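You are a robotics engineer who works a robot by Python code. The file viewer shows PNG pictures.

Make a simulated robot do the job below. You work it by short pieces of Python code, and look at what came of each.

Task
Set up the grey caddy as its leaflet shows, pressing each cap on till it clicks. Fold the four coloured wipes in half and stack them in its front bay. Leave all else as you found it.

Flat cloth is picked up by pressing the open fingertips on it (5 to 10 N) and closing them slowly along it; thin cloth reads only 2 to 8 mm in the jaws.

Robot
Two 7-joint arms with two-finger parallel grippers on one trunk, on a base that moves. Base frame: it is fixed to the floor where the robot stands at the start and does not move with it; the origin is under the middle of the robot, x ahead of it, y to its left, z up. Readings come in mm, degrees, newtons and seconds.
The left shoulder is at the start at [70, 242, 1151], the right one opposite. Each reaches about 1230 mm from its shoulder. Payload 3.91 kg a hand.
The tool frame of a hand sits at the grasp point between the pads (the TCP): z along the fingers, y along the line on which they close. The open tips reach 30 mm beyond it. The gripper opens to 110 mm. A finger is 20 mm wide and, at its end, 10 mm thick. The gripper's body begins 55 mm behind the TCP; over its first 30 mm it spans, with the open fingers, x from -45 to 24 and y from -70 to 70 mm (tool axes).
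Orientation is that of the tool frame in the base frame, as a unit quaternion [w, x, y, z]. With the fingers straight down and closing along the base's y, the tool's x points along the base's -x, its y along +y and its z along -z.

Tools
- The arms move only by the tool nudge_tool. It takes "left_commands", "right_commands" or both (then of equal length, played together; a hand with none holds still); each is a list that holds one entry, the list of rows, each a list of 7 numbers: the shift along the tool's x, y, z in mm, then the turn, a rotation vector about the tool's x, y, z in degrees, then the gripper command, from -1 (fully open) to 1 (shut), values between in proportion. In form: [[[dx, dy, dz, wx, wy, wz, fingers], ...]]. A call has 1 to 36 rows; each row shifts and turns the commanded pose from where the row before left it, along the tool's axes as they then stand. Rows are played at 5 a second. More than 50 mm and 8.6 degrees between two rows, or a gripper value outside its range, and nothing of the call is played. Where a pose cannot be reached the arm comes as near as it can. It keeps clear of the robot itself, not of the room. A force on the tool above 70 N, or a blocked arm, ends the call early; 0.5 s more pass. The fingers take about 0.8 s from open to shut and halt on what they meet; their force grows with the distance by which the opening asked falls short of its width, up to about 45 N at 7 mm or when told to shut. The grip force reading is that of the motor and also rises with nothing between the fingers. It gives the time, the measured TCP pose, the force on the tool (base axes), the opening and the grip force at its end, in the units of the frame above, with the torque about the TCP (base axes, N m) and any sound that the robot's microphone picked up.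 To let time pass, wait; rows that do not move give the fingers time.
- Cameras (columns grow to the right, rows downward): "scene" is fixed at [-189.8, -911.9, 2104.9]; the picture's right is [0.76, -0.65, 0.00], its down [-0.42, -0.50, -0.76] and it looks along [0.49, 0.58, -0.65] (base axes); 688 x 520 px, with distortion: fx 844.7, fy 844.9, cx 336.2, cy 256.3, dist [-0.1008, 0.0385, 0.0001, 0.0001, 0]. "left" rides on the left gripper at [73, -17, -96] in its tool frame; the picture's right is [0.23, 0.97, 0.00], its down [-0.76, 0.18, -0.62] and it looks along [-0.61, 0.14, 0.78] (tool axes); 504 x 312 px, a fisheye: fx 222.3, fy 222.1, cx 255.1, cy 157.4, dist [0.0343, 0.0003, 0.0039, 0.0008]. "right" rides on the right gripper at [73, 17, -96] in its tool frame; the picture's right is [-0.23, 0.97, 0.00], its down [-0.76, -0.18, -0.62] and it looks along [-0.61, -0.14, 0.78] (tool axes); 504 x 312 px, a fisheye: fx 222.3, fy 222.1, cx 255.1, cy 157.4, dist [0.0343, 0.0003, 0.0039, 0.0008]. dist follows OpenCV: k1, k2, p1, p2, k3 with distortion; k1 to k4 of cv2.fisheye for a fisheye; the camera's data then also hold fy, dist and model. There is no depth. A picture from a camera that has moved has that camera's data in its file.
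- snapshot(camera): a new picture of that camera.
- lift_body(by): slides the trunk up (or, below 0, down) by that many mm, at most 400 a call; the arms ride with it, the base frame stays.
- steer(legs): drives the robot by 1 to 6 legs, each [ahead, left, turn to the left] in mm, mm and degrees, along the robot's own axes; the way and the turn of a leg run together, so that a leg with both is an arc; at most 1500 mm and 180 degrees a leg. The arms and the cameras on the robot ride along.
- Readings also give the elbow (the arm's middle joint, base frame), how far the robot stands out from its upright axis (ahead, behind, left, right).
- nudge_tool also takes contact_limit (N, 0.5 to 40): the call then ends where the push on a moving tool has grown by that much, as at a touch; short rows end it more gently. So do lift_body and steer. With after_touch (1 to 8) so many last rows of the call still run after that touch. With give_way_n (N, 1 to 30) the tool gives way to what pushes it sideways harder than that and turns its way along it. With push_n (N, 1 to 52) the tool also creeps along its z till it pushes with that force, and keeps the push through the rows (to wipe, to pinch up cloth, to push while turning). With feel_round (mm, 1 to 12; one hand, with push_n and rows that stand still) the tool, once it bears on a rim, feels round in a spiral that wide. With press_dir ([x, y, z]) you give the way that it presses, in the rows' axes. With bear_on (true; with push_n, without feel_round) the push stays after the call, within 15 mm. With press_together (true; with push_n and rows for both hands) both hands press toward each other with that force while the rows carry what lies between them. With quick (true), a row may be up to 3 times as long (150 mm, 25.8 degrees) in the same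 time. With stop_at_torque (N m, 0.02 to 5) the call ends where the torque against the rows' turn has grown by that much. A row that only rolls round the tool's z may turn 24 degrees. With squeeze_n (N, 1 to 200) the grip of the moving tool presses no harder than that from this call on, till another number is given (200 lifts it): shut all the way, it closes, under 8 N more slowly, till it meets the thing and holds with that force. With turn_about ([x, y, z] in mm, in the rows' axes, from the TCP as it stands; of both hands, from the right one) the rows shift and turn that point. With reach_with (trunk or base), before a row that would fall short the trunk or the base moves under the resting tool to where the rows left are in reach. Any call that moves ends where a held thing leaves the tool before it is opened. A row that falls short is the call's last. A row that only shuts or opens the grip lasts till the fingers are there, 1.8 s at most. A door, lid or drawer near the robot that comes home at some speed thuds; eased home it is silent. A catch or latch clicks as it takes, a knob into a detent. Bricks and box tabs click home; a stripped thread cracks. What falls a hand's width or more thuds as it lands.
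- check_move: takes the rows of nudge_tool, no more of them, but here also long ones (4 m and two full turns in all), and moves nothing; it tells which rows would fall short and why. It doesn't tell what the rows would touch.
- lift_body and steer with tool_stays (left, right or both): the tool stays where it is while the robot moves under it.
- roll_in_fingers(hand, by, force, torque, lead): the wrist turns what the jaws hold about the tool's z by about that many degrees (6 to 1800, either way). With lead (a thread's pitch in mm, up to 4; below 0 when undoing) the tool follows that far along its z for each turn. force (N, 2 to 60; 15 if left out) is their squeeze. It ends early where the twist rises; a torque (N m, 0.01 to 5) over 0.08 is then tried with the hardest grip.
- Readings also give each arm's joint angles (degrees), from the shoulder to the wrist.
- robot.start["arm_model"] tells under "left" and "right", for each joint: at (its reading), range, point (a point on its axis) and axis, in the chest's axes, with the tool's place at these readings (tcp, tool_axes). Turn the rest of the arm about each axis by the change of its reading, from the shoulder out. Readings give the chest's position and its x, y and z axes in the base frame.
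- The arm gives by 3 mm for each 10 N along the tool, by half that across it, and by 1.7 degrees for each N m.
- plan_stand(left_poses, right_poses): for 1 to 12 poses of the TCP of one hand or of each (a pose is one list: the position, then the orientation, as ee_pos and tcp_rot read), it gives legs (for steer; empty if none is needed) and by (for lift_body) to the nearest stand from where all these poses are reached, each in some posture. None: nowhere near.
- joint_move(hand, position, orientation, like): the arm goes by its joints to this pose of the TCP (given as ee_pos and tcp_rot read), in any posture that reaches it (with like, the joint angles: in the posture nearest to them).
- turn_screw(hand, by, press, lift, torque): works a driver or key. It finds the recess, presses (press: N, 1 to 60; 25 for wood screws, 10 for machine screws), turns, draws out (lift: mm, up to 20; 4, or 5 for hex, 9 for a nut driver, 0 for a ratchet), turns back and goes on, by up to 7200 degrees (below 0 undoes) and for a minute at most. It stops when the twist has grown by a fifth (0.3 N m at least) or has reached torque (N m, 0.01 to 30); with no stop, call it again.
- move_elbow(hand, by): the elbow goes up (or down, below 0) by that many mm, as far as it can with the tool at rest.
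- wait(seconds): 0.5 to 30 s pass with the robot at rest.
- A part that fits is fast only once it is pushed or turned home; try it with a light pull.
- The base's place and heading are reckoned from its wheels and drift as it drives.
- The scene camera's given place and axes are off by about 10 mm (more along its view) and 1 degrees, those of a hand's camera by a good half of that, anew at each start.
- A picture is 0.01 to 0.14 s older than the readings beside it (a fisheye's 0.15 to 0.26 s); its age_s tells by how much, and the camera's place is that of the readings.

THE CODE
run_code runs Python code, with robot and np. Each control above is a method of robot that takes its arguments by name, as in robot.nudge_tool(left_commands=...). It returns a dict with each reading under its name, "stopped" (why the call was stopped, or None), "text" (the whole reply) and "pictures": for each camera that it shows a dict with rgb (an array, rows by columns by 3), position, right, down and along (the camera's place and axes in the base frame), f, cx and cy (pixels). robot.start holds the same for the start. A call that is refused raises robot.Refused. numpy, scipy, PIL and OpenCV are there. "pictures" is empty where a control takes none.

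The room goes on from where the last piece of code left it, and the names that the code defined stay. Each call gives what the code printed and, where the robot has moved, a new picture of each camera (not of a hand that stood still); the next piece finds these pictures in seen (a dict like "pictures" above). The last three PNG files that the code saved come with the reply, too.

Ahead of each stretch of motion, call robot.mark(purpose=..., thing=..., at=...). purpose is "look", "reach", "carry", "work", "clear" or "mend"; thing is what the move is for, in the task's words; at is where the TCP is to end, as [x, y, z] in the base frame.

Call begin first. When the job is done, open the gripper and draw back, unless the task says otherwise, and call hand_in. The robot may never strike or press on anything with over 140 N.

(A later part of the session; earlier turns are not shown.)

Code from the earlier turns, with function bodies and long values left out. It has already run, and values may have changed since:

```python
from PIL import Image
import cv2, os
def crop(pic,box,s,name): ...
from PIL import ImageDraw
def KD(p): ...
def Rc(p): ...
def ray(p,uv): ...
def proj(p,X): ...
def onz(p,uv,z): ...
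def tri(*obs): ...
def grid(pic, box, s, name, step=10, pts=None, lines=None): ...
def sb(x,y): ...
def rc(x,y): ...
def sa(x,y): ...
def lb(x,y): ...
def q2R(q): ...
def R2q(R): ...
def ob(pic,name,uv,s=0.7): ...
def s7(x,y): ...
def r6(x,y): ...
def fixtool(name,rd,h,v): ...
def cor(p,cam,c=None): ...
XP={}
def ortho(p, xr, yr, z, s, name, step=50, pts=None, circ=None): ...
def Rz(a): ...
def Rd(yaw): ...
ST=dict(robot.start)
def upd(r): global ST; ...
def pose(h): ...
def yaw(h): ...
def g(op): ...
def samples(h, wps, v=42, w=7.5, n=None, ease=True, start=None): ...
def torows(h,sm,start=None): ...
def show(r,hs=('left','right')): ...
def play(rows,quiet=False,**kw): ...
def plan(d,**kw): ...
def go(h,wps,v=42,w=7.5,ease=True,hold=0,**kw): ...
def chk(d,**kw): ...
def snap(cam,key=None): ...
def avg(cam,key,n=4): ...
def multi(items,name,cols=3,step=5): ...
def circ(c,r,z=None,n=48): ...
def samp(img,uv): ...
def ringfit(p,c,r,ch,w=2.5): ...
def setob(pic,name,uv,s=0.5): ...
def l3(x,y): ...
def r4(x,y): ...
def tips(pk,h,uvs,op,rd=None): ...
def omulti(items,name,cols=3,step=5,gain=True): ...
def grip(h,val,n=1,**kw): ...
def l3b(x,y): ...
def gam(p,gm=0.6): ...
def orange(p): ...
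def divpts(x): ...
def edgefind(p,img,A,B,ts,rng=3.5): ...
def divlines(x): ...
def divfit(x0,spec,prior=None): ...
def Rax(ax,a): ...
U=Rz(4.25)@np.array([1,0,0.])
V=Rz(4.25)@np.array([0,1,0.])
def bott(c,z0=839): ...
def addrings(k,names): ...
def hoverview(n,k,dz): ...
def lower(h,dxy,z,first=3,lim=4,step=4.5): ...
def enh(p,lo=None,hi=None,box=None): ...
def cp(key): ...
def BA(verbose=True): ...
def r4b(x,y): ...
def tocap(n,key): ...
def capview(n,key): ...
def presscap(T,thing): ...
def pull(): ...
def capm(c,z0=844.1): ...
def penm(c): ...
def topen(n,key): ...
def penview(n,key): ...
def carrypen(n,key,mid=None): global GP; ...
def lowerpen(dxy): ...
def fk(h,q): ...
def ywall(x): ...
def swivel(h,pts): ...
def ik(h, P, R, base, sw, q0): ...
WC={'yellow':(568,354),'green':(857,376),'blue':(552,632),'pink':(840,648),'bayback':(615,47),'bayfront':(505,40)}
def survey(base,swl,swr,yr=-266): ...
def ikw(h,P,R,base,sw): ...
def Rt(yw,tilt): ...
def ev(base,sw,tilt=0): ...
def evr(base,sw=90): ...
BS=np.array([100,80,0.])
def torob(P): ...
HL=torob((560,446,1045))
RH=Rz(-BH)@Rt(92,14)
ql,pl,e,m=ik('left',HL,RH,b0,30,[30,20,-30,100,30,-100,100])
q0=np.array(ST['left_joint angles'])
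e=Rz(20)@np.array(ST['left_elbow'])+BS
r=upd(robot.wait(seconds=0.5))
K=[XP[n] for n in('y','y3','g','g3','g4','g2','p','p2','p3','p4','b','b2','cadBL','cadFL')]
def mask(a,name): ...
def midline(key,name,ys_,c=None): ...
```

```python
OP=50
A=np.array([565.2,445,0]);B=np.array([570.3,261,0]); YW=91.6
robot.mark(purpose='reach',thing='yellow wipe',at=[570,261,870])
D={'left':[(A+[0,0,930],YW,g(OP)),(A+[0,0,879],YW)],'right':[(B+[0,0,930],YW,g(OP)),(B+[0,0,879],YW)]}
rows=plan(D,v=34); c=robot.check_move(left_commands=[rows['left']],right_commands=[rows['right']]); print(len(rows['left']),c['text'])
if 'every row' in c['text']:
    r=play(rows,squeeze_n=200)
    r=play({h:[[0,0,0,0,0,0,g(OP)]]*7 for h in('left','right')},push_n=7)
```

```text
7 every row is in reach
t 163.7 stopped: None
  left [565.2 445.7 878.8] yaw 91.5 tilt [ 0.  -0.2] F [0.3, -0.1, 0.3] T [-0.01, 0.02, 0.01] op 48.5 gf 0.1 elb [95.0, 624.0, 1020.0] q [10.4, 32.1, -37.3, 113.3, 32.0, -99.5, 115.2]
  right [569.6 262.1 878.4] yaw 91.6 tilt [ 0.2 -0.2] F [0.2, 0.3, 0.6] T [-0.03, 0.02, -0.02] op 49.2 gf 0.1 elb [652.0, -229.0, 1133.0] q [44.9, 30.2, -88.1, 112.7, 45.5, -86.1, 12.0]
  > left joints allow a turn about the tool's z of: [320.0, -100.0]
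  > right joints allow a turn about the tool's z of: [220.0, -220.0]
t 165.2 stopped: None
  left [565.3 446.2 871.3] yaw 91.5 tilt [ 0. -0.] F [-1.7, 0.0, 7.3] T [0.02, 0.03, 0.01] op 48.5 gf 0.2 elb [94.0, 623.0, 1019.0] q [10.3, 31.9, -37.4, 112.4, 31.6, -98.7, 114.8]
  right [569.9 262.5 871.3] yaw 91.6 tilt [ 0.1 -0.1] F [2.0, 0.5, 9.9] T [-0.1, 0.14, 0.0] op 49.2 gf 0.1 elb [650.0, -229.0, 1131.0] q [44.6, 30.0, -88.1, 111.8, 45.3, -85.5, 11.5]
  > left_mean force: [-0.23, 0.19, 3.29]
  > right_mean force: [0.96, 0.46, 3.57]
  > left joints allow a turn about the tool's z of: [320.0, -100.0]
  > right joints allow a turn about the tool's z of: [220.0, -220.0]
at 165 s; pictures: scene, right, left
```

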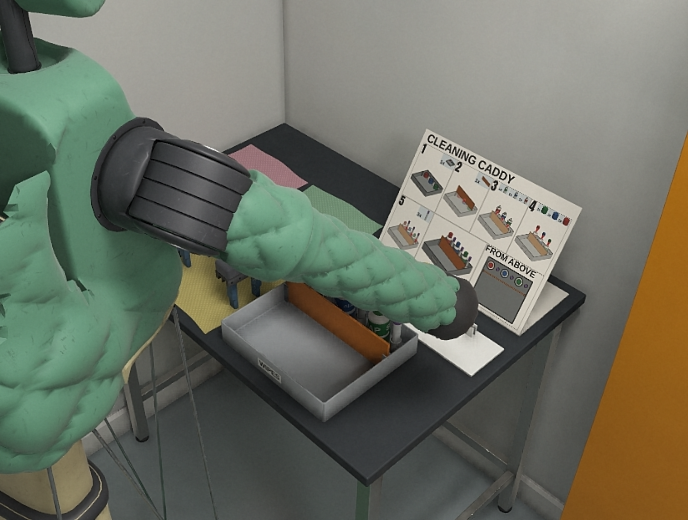

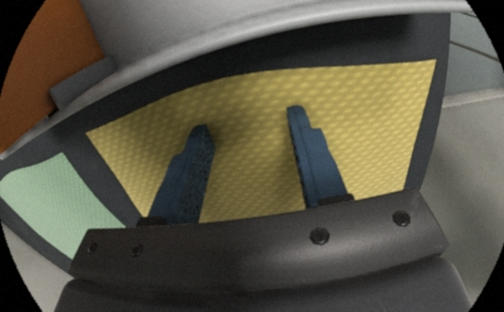

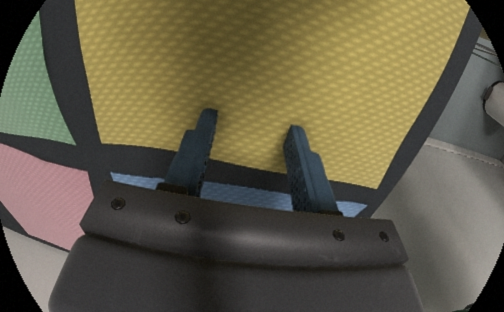

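```python
def pinchrows(op): return [[0,0,0,0,0,0,g(o)] for o in np.linspace(op,0,10)[1:]]+[[0,0,0,0,0,0,1]]*2
r=play({h:pinchrows(OP) for h in('left','right')},push_n=7)
avg('right','R41',2); avg('left','L41',2)
multi([(cp('R41'),(252,120),120,4),(cp('L41'),(252,120),120,4)],'a.png',2,0)
```

```text
t 169.4 stopped: None
  left [565.9 445.9 871.2] yaw 91.5 tilt [-0.   0.2] F [-0.3, 0.0, 6.6] T [-0.01, 0.03, 0.01] op 1.8 gf 45.1 elb [95.0, 622.0, 1018.0] q [10.3, 31.9, -37.5, 112.4, 31.5, -98.8, 114.7]
  right [569.8 262.4 871.3] yaw 91.5 tilt [ 0.  -0.2] F [-0.4, -0.4, 6.5] T [-0.1, 0.02, -0.02] op 1.8 gf 45.5 elb [649.0, -229.0, 1130.0] q [44.5, 30.0, -88.0, 111.8, 45.4, -85.5, 11.6]
  > left_mean force: [-0.19, 0.17, 6.79]
  > right_mean force: [-0.18, 0.5, 6.85]
  > left joints allow a turn about the tool's z of: [320.0, -100.0]
  > right joints allow a turn about the tool's z of: [220.0, -220.0]
at 169 s; pictures: scene, right, left, a.png
```

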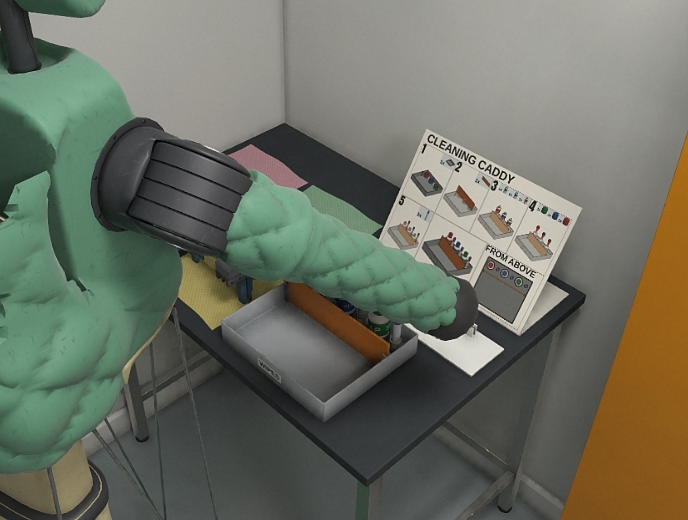

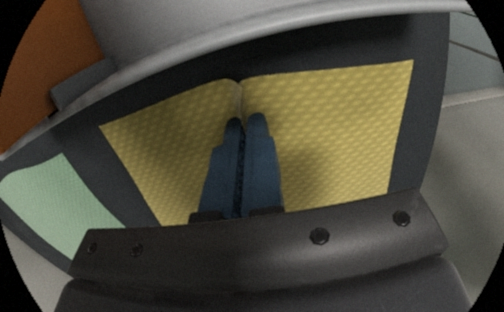

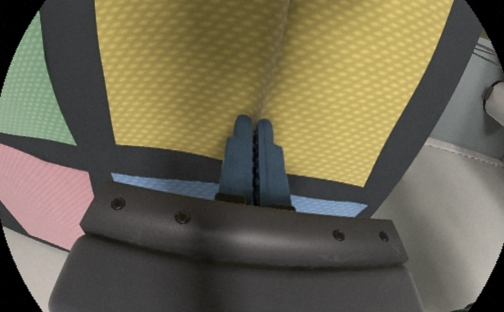

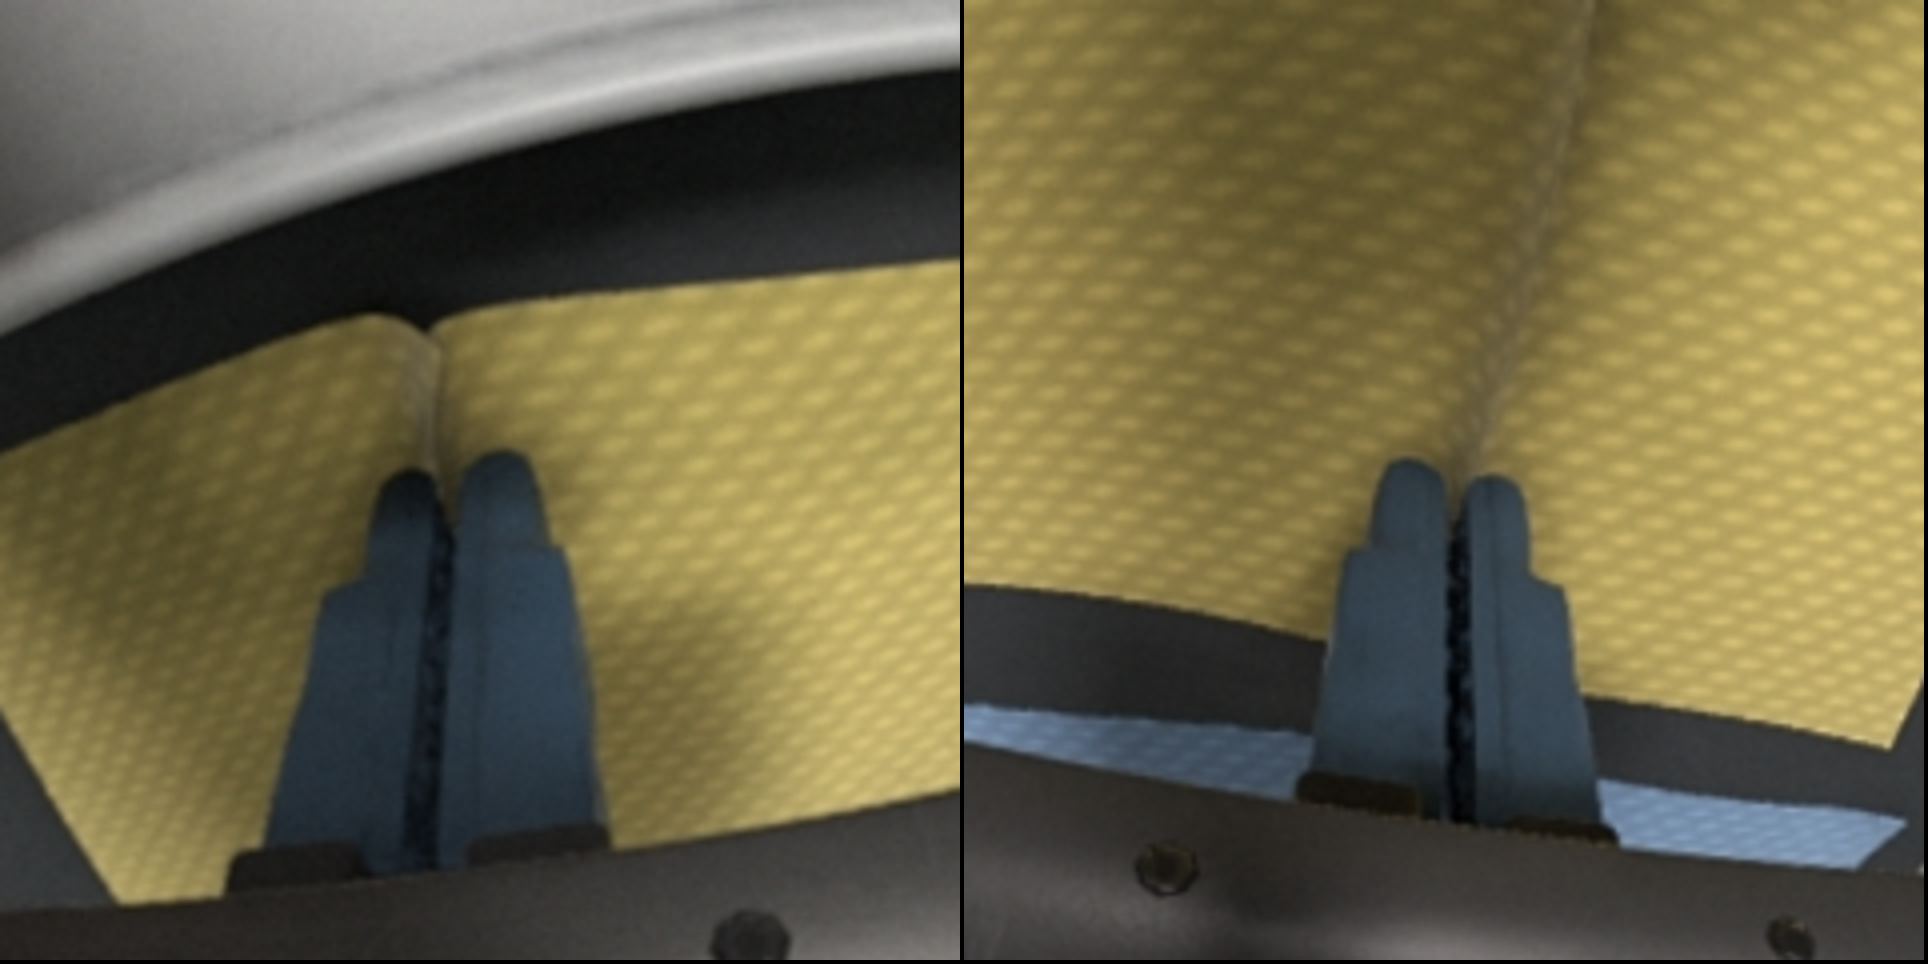

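```python
def pairwp(c,yw,tilt,d,gr):
    # c: point midway between the fingertips; d: half spacing; gr: grip value
    ax=Rz(yw)@[1,0,0.]; R=Rax(ax,-tilt)@Rd(yw); c=np.array(c,float)
    return {'left':(c+ax*d-R[:,2]*30,R,gr),'right':(c-ax*d-R[:,2]*30,R,gr)}
def pairplan(L,v=30,w=6,hold=0,ease=True,n=None):
    W=[pairwp(*l) for l in L]
    D={h:[w_[h] for w_ in W] for h in('left','right')}
    rows=plan(D,v=v,w=w,ease=ease,n=n)
    for h in rows:
        rows[h][0][2]-=max(ST[h+'_ft_force'][2]-.5,0)*0.35   # undo the press
        rows[h]+=[[0,0,0,0,0,0,rows[h][-1][6]]]*hold
    return rows
def okrows(rows):
    c=robot.check_move(left_commands=[rows['left']],right_commands=[rows['right']]); print(len(rows['left']),c['text']); return 'every row' in c['text']
def pairnow():
    T={h:pose(h)[0]+pose(h)[1][:,2]*30 for h in('left','right')}; d=T['left']-T['right']
    return (T['left']+T['right'])/2,np.degrees(np.arctan2(d[1],d[0])),np.linalg.norm(d)/2
def elb(): e=ST['left_elbow']; print('left elbow to wall %.0f'%(ywall(e[0])-e[1]),'swivel %.0f'%swivel('left',fk('left',ST['left_joint angles'])[2]))
c,yw,d=pairnow(); print(c,yw,d)
robot.mark(purpose='work',thing='yellow wipe',at=[565,262,1048])
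rows=pairplan([(c+[0,0,60],yw,2,d+.3,1),(c+[0,0,178],yw,12,d+.5,1)],v=20,hold=3)
if okrows(rows): r=play(rows); elb()
avg('right','R42',2); avg('left','L42',2); avg('scene','S42',2)
multi([(cp('R42'),(252,120),120,4),(cp('L42'),(252,120),120,4)],'a.png',2,0)
grid(cp('S42'),(150,180,330,360),5,'b.png',20)
```

```text
[567.85 354.15 841.25] 91.21709613574045 91.85558884608228
14 every row is in reach
t 172.5 stopped: None
  left [ 558.2  446.9 1048.1] yaw 91.4 tilt [11.6 -0. ] F [0.2, -2.8, 0.1] T [-0.11, 0.04, -0.01] op 1.8 gf 44.9 elb [103.0, 654.0, 1041.0] q [12.8, 34.8, -30.7, 130.4, 34.9, -106.0, 119.3]
  right [ 563.6  261.4 1048.6] yaw 91.5 tilt [11.5  0.6] F [0.4, 3.3, 0.3] T [0.03, 0.09, 0.0] op 1.8 gf 45.0 elb [696.0, -210.0, 1187.0] q [53.1, 29.7, -84.9, 128.2, 44.8, -102.4, 21.0]
  > left_mean force: [0.29, -2.67, 0.0]
  > right_mean force: [0.29, 3.16, 0.15]
  > left joints allow a turn about the tool's z of: [330.0, -70.0]
  > right joints allow a turn about the tool's z of: [170.0, -230.0]
left elbow to wall 108 swivel 42
at 173 s; pictures: scene, right, left, a.png, b.png
```

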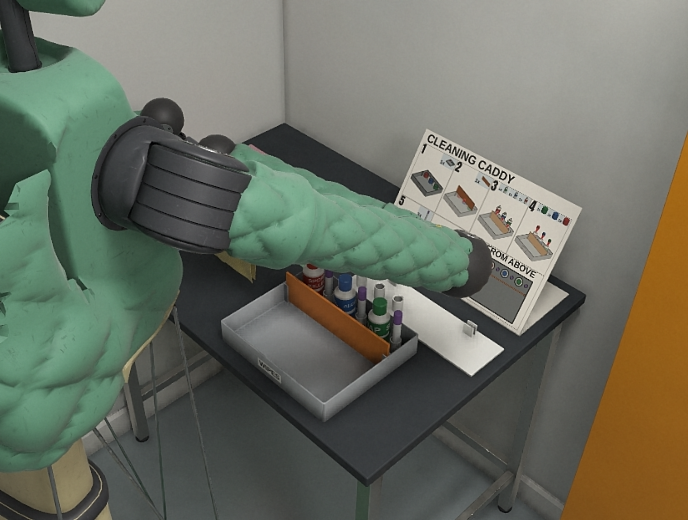

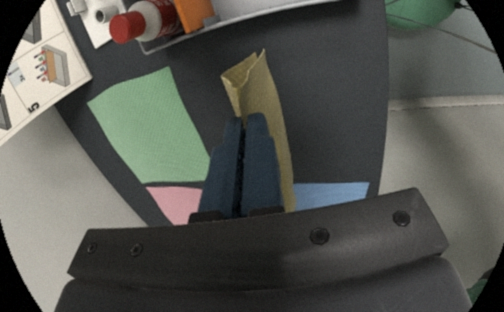

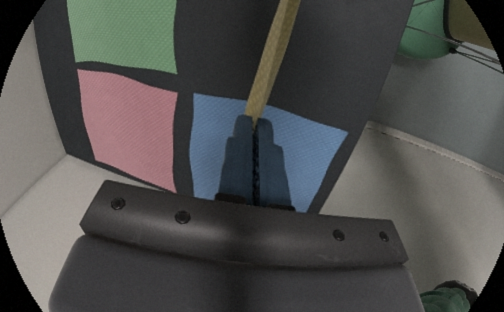

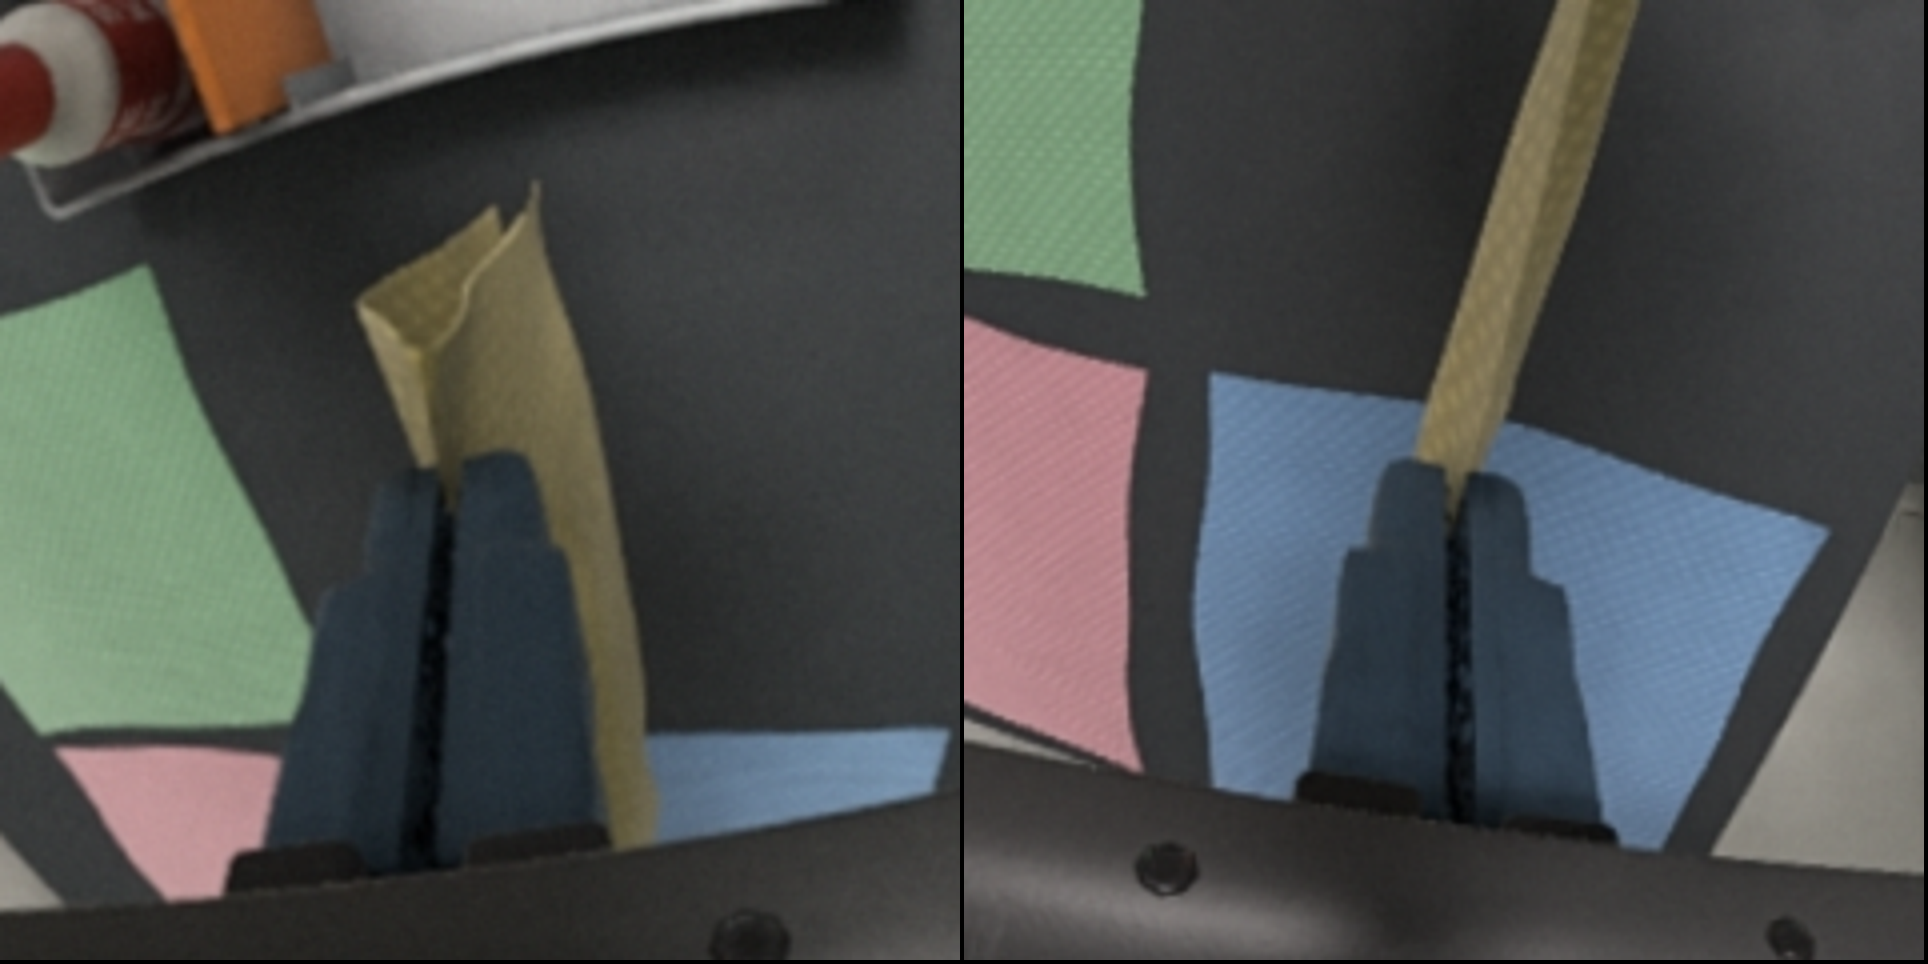

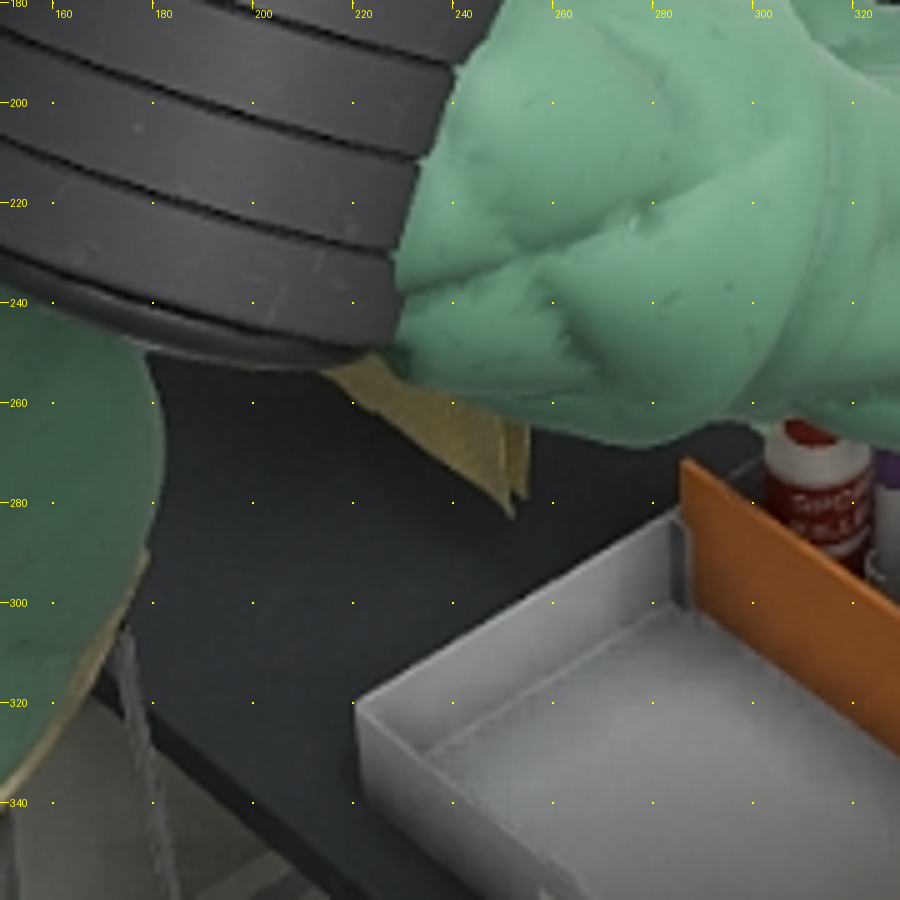

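```python
for a,b in [((132+537/4-.5,180/4-.5),(150+512/5-.5,180+519/5-.5)),((132+495/4-.5,205/4-.5),(150+527/5-.5,180+499/5-.5))]:
    print(tri((cp('R42'),a),(cp('S42'),b)))
print(pairnow())
FL,FR=XP['cadFL'],XP['cadFR']; print(FL,FR)
O=(FL+FR)/2+U*1.5; O[2]=843.0
def bay(u,h,v=0): return O+U*u+V*v+np.array([0,0,h])
def tobay(P): P=np.array(P)-O; return np.array([P@U,P@V,P[2]])
print(O,tobay([651.7-2.5,51,843]))
```

```text
(array([572.84, 232.95, 905.87]), [0.6, 0.6])
(array([584.25, 237.46, 907.84]), [0.5, 0.5])
(array([ 566.96,  354.29, 1018.97]), np.float64(91.65745359834126), np.float64(92.63936801472852))
[464.19 189.34 893.14] [ 486.63 -113.21  893.21]
[476.9   38.17 843.  ] [172.77   0.02   0.  ]
at 173 s; pictures: none, as the robot has not moved
```

```python
d=91.9
robot.mark(purpose='carry',thing='yellow wipe',at=list(map(float,bay(44,36,-92))))
L1_=[(bay(112,178,150),93.5,12,d,1),(bay(135,170,20),94.25,12,d,1),(bay(158,135,0),94.25,12,d,1)]
def laypath(h0,d,uend=44):
    return [(bay(159,120+h0),94.25,12,d,1),(bay(147,106+h0),94.25,12,d,1),(bay(120,80+h0),94.25,12,d,1),(bay(80,41+h0),94.25,11,d,1),(bay(uend,7+h0),94.25,10,d,1)]
rows=pairplan(L1_,v=26,hold=2)
if okrows(rows):
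    r=play(rows); elb()
    avg('scene','S43',2); avg('right','R43',2)
    rows=pairplan(laypath(0,d),v=10,hold=2)
    if okrows(rows): r=play(rows); elb()
avg('right','R44',2); avg('left','L44',2); avg('scene','S44',2)
multi([(cp('S43'),(305,320),100,4),(cp('S44'),(305,320),100,4)],'a.png',2,0)
```

```text
17 every row is in reach
t 176.3 stopped: None
  left [ 622.4  139.6 1006.5] yaw 94.4 tilt [12.2  1. ] F [0.0, -1.6, -0.1] T [-0.1, 0.0, -0.01] op 1.8 gf 45.4 elb [270.0, 478.0, 990.0] q [23.1, 10.9, -59.0, 118.0, 17.8, -110.2, 140.3]
  right [ 633.7  -44.9 1007.2] yaw 94.0 tilt [12.2  1.1] F [0.1, 2.1, 0.0] T [0.01, 0.05, 0.0] op 1.8 gf 44.9 elb [573.0, -529.0, 1330.0] q [48.4, 69.7, -87.2, 137.8, 39.7, -76.9, 1.0]
  > left_mean force: [0.4, -1.62, -0.25]
  > right_mean force: [0.24, 2.04, -0.09]
  > left joints allow a turn about the tool's z of: [360.0, -60.0]
  > right joints allow a turn about the tool's z of: [180.0, -180.0]
left elbow to wall 296 swivel 29
22 every row is in reach
t 181.6 stopped: None
  left [508.3 134.4 879.5] yaw 94.3 tilt [10.  1.] F [0.5, -2.2, 0.2] T [-0.1, 0.02, -0.02] op 1.8 gf 44.9 elb [152.0, 506.0, 967.0] q [12.4, 18.3, -65.7, 118.3, 10.7, -99.9, 143.4]
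  right [522.9 -49.7 879.6] yaw 94.5 tilt [10.2  0.6] F [0.1, 2.4, 0.4] T [0.04, 0.02, 0.0] op 1.8 gf 45.4 elb [554.0, -510.0, 1255.0] q [36.0, 63.9, -95.3, 134.0, 22.2, -73.7, 10.0]
  > left_mean force: [0.42, -1.37, 0.17]
  > right_mean force: [0.13, 1.82, 0.4]
  > left joints allow a turn about the tool's z of: [360.0, -60.0]
  > right joints allow a turn about the tool's z of: [250.0, -210.0]
left elbow to wall 260 swivel 27
at 182 s; pictures: scene, right, left, a.png
```

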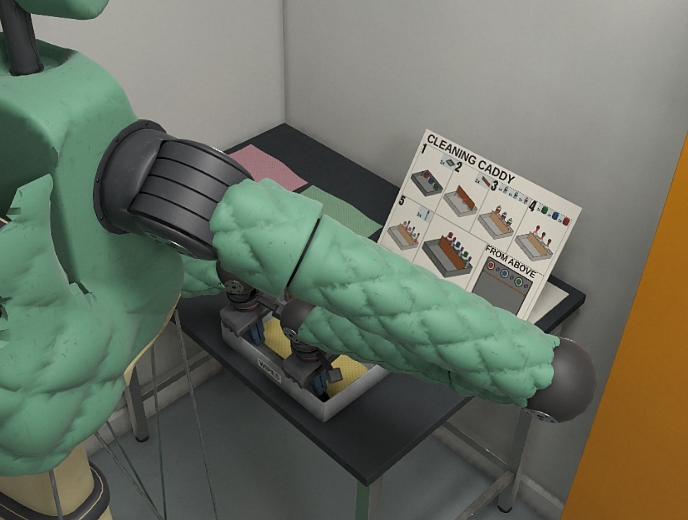

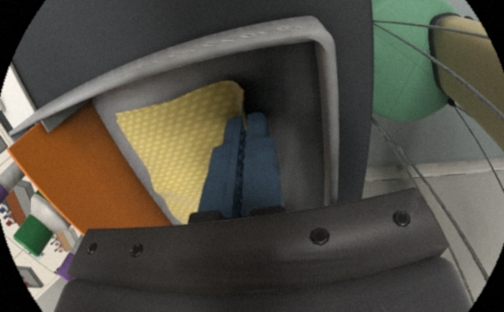

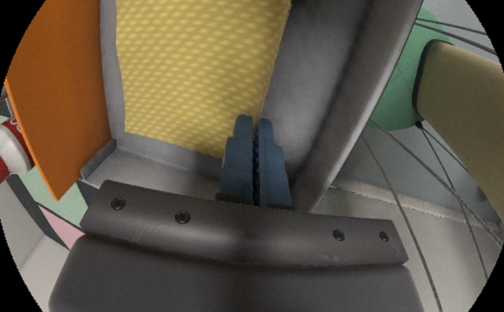

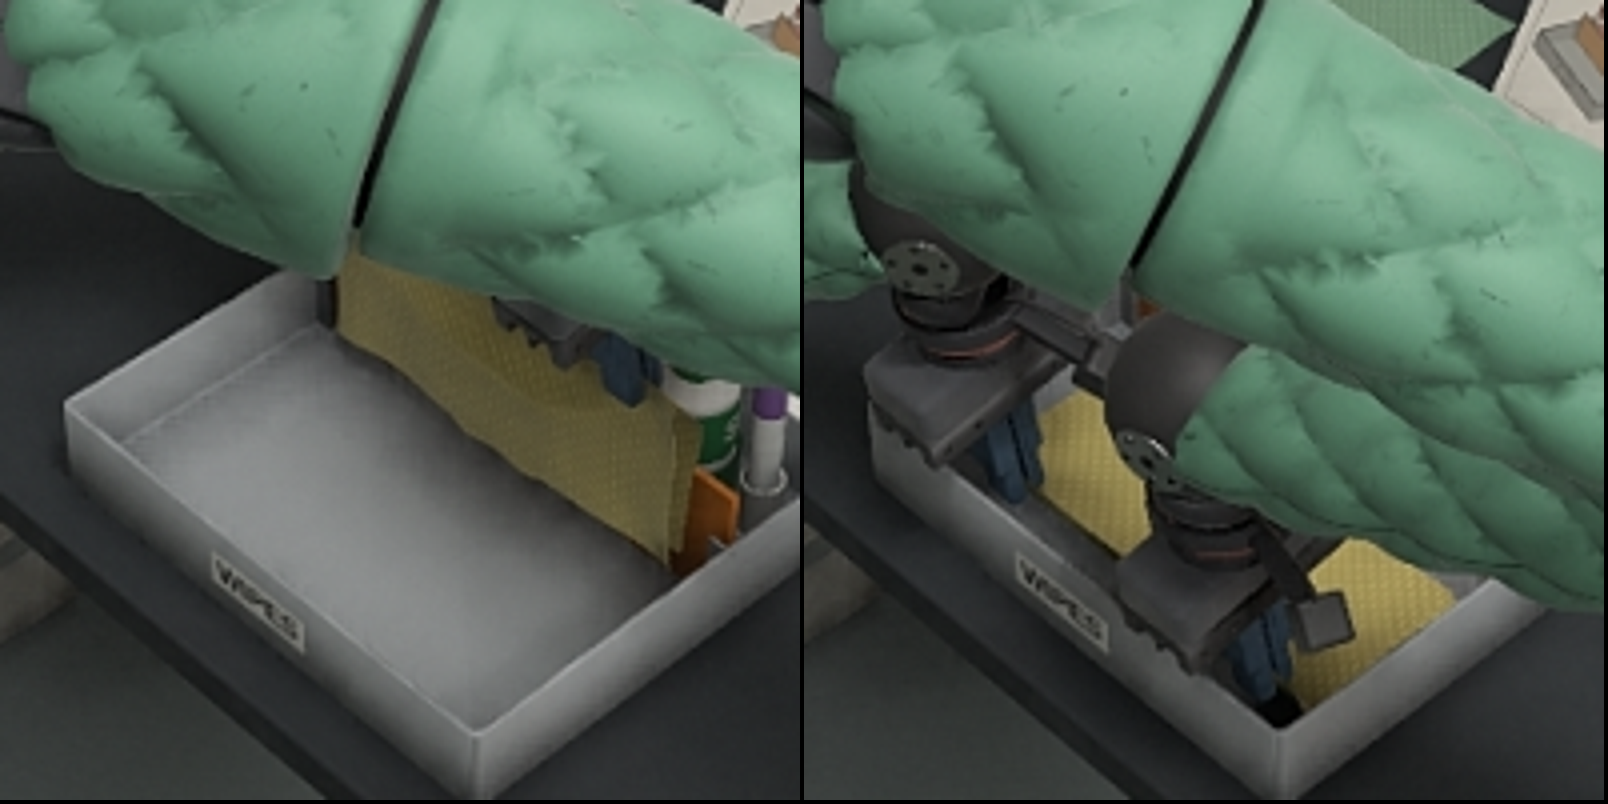

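```python
def bayview(keys,name,h=2,s=3.2):
    ims=[]
    for k in keys:
        p=cp(k); us=np.arange(190,-15,-1/s); vs=np.arange(165,-165,-1/s); Vv,Uu=np.meshgrid(vs,us)
        X=O+np.outer(Uu.ravel(),U)+np.outer(Vv.ravel(),V)+[0,0,h]
        uv=proj(p,X).astype(np.float32).reshape(len(us),len(vs),2)
        im=Image.fromarray(cv2.remap(gam(p,.8)['rgb'],uv[...,0],uv[...,1],cv2.INTER_CUBIC)); dr=ImageDraw.Draw(im)
        for u in range(0,180,25):
            dr.text((2,(190-u)*s-5),str(u),fill=(255,0,255))
            for v in range(-150,151,25): x,y=(165-v)*s,(190-u)*s; dr.line([x-2,y,x+2,y],fill=(255,0,255)); dr.line([x,y-2,x,y+2],fill=(255,0,255))
        for v in range(-150,151,50): dr.text(((165-v)*s-8,2),str(v),fill=(255,0,255))
        ims.append(im)
    o=Image.new('RGB',(ims[0].width,sum(i.height for i in ims)))
    for i,im in enumerate(ims): o.paste(im,(0,i*im.height))
    o.save(name)
bayview(['R44','L44'],'a.png')
multi([(cp('R44'),(190,150),85,6),(cp('L44'),(190,90),85,6)],'b.png',2,0)
```

```text
at 182 s; pictures: a.png
```

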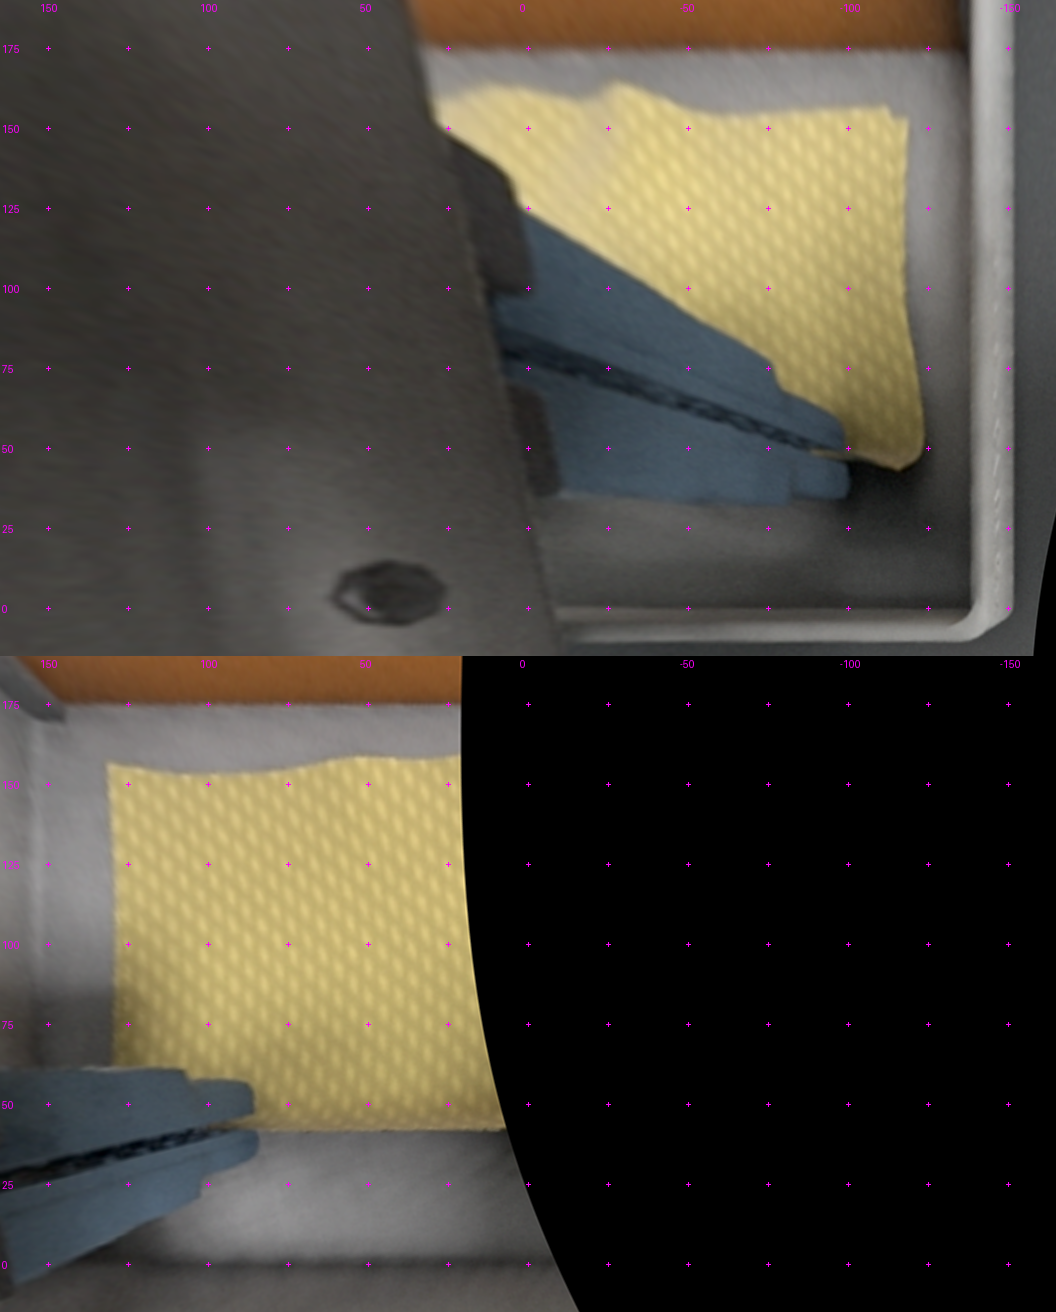

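```python
def release(h0,d,uend=44):
    r=play({h:[[0,0,0,0,0,0,g(17)],[0,0,0,0,0,0,g(17)]] for h in('left','right')},quiet=True)
    return [(bay(uend-5,15+h0),94.25,10,d,g(17)),(bay(uend-9,34+h0),94.25,10,d,g(17)),(bay(uend-4,90+h0),94.25,10,d,g(24))]
def line(A,B):
    A=np.array([*A,0.]);B=np.array([*B,0.]); return (A+B)/2,np.degrees(np.arctan2(A[1]-B[1],A[0]-B[0])),np.linalg.norm(A-B)/2
robot.mark(purpose='clear',thing='yellow wipe',at=list(map(float,bay(40,120,-92))))
Lr=release(0,d)
rows=pairplan(Lr,v=18,hold=2); r=play(rows)
avg('right','R45',2); avg('left','L45',2); avg('scene','S45',2)
bayview(['R45','L45'],'a.png')
```

```text
t 184.4 stopped: None
  left [503.8 132.4 962.3] yaw 94.4 tilt [9.8 0.5] F [0.2, 0.1, -0.1] T [-0.05, 0.02, 0.0] op 22.8 gf 0.1 elb [175.0, 497.0, 969.0] q [14.2, 16.5, -63.9, 125.7, 13.4, -109.4, 144.2]
  right [518.6 -51.2 963.1] yaw 93.9 tilt [9.7 1. ] F [0.1, 0.3, 0.4] T [-0.03, 0.02, -0.02] op 22.8 gf 0.1 elb [553.0, -529.0, 1291.0] q [38.9, 67.9, -92.0, 142.7, 27.8, -78.7, 9.6]
  > left_mean force: [0.18, 0.2, -0.04]
  > right_mean force: [0.19, 0.25, 0.46]
  > left joints allow a turn about the tool's z of: [360.0, -60.0]
  > right joints allow a turn about the tool's z of: [250.0, -200.0]
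at 184 s; pictures: scene, right, left, a.png
```

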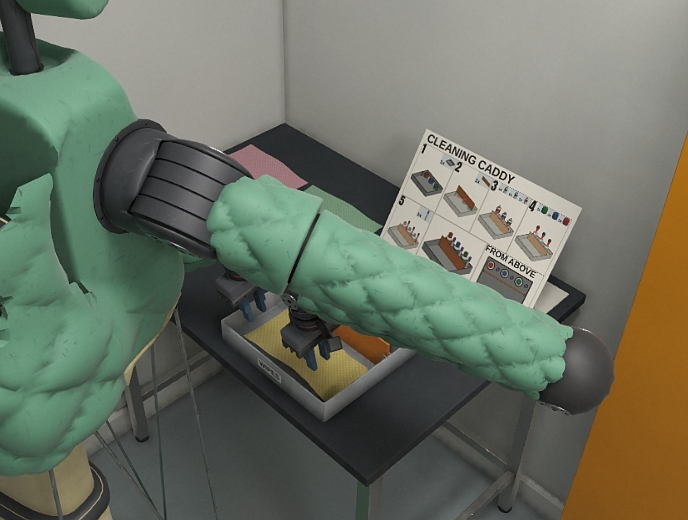

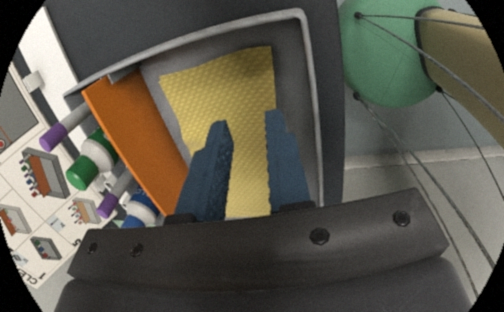

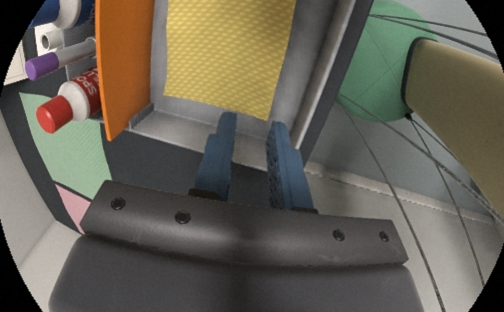

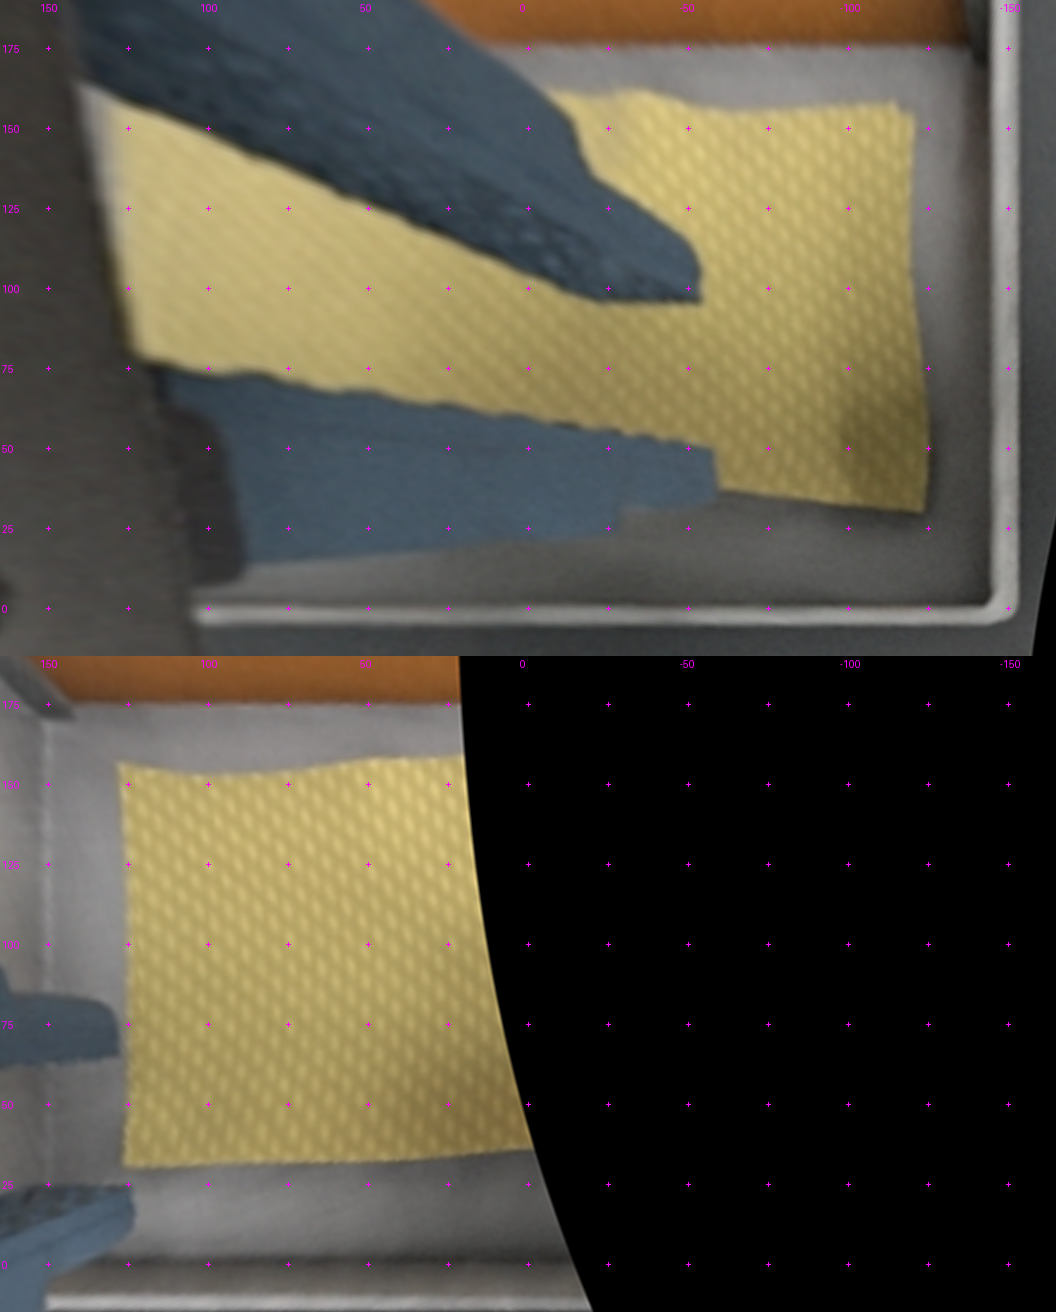

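```python
c,yw,d=line((849.2,466),(864.2,283)); print(c,yw,d)
robot.mark(purpose='reach',thing='green wipe',at=[864,283,871])
rows=pairplan([(bay(120,160,110),94.3,10,d,g(40)),(c+[-40,-30,985],yw,4,d,g(OP)),(c+[0,0,900],yw,0,d,g(OP)),(c+[0,0,846.5],yw,0,d,g(OP))],v=40,hold=1)
if okrows(rows): r=play(rows); elb()
avg('right','R46',2); avg('left','L46',2); avg('scene','S46',3)
bayview(['S46'],'a.png')
```

```text
[856.7 374.5   0. ] 94.68589983950271 91.80686248859614
18 every row is in reach
t 188.8 stopped: None
  left [851.  465.  878.5] yaw 94.6 tilt [0.2 0. ] F [0.1, 0.3, 0.1] T [-0.06, 0.01, 0.0] op 50.8 gf 0.1 elb [352.0, 575.0, 1076.0] q [37.3, 17.1, -45.2, 75.6, 36.2, -93.0, 110.3]
  right [862.9 283.8 875.4] yaw 94.6 tilt [ 0.3 -0.4] F [0.0, 0.4, 0.7] T [-0.04, 0.0, -0.02] op 50.8 gf 0.0 elb [705.0, -182.0, 1195.0] q [54.9, 27.0, -81.5, 82.4, 59.1, -78.2, -18.3]
  > left joints allow a turn about the tool's z of: [300.0, -90.0]
  > right joints allow a turn about the tool's z of: [230.0, -160.0]
left elbow to wall 205 swivel 42
at 189 s; pictures: scene, right, left, a.png
```

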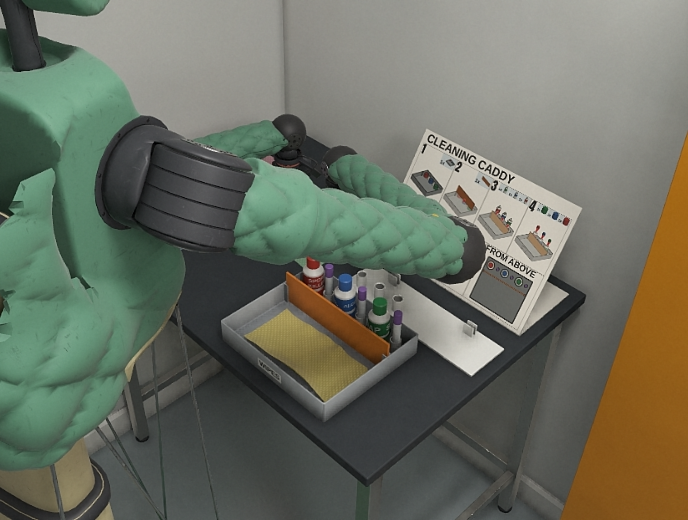

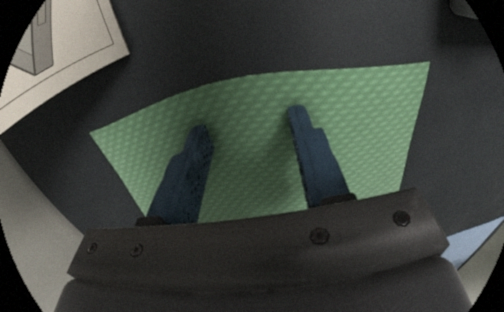

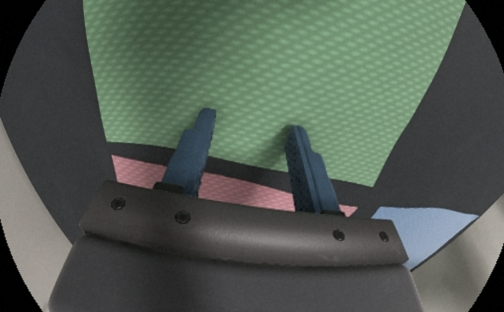

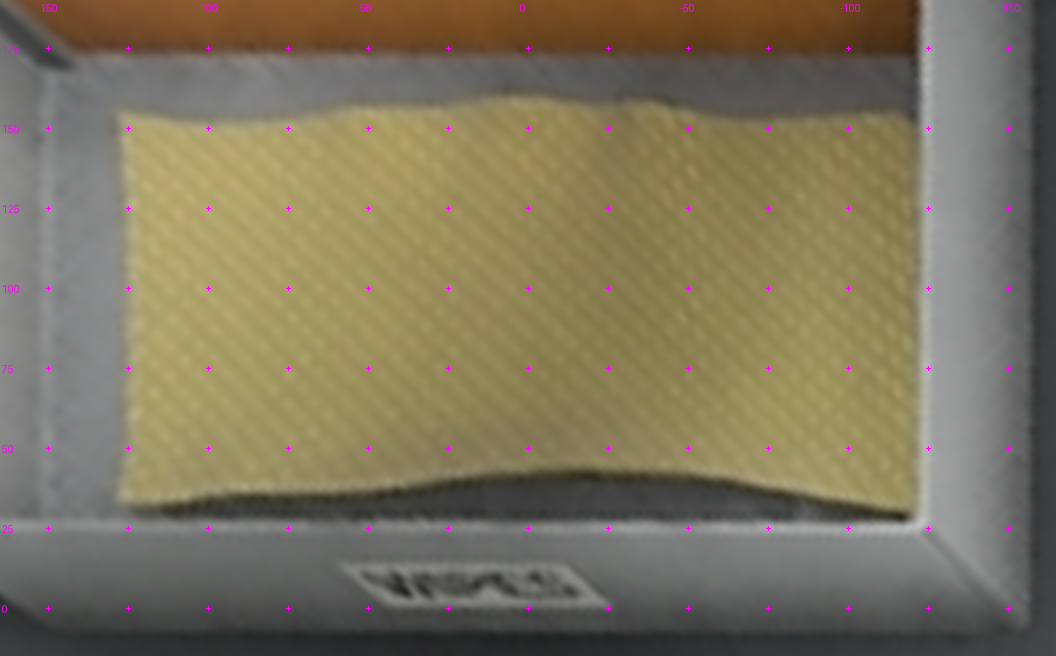

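```python
def edges(key,name,ys_,c):
    a,xs,ys=ortho(cp(key),(c[0]-150,c[0]+150),(c[1]-150,c[1]+150),840.5,2,None); m=mask(a,name); out=[]
    for y in ys_:
        k=np.where(m[:,np.argmin(abs(ys-y))])[0]
        if len(k): out.append((y,xs[k[-1]],xs[k[0]],(xs[k[-1]]+xs[k[0]])/2,xs[k[0]]-xs[k[-1]]))
    print(key); print(np.array(out))
edges('R46','green',(275,283,291),WC['green']); edges('L46','green',(458,466,474),WC['green'])
def pinch(A,B,yw):
    rows={}
    for h,T in(('left',A),('right',B)):
        p,R=pose(h); rows[h]=torows(h,[(np.array([T[0],T[1],874.3]),Rd(yw),g(OP))])+[[0,0,0,0,0,0,g(OP)]]*4+pinchrows(OP)
    return play(rows,push_n=7)
```

```text
R46
[[275.  741.  988.  864.5 247. ]
 [283.  742.  987.  864.5 245. ]
 [291.  742.  986.  864.  244. ]]
L46
[[458.   728.   975.5  851.75 247.5 ]
 [466.   726.   974.   850.   248.  ]
 [474.   724.   973.   848.5  249.  ]]
at 189 s; pictures: none, as the robot has not moved
```

```python
def pinch(A,B,yw):
    rows={}
    for h,T in(('left',A),('right',B)):
        p,R=pose(h); rows[h]=torows(h,[(np.array([T[0],T[1],875.5]),Rd(yw),g(OP))])+[[0,0,0,0,0,0,g(OP)]]*5+pinchrows(OP)
    return play(rows,push_n=7)
robot.mark(purpose='work',thing='green wipe',at=[864.5,283,871])
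r=pinch((850,466),(864.5,283),94.5)
avg('right','R47',2); avg('left','L47',2)
multi([(cp('R47'),(252,120),120,4),(cp('L47'),(252,120),120,4)],'a.png',2,0)
```

```text
t 194.3 stopped: None
  left [850.3 465.8 871.3] yaw 94.1 tilt [0.1 0.1] F [0.7, -0.5, 5.4] T [-0.04, 0.0, 0.0] op 2.0 gf 44.8 elb [352.0, 573.0, 1074.0] q [37.2, 16.9, -45.1, 74.6, 35.9, -92.4, 109.3]
  right [865.4 283.4 871.4] yaw 94.6 tilt [0.2 0.2] F [1.3, 1.6, 7.9] T [-0.06, -0.02, 0.05] op 2.0 gf 45.4 elb [703.0, -181.0, 1192.0] q [54.5, 26.9, -81.1, 81.6, 59.1, -77.4, -19.0]
  > left_mean force: [0.09, -0.29, 6.7]
  > right_mean force: [0.6, 0.72, 6.67]
  > left joints allow a turn about the tool's z of: [300.0, -90.0]
  > right joints allow a turn about the tool's z of: [230.0, -160.0]
at 194 s; pictures: scene, right, left, a.png
```

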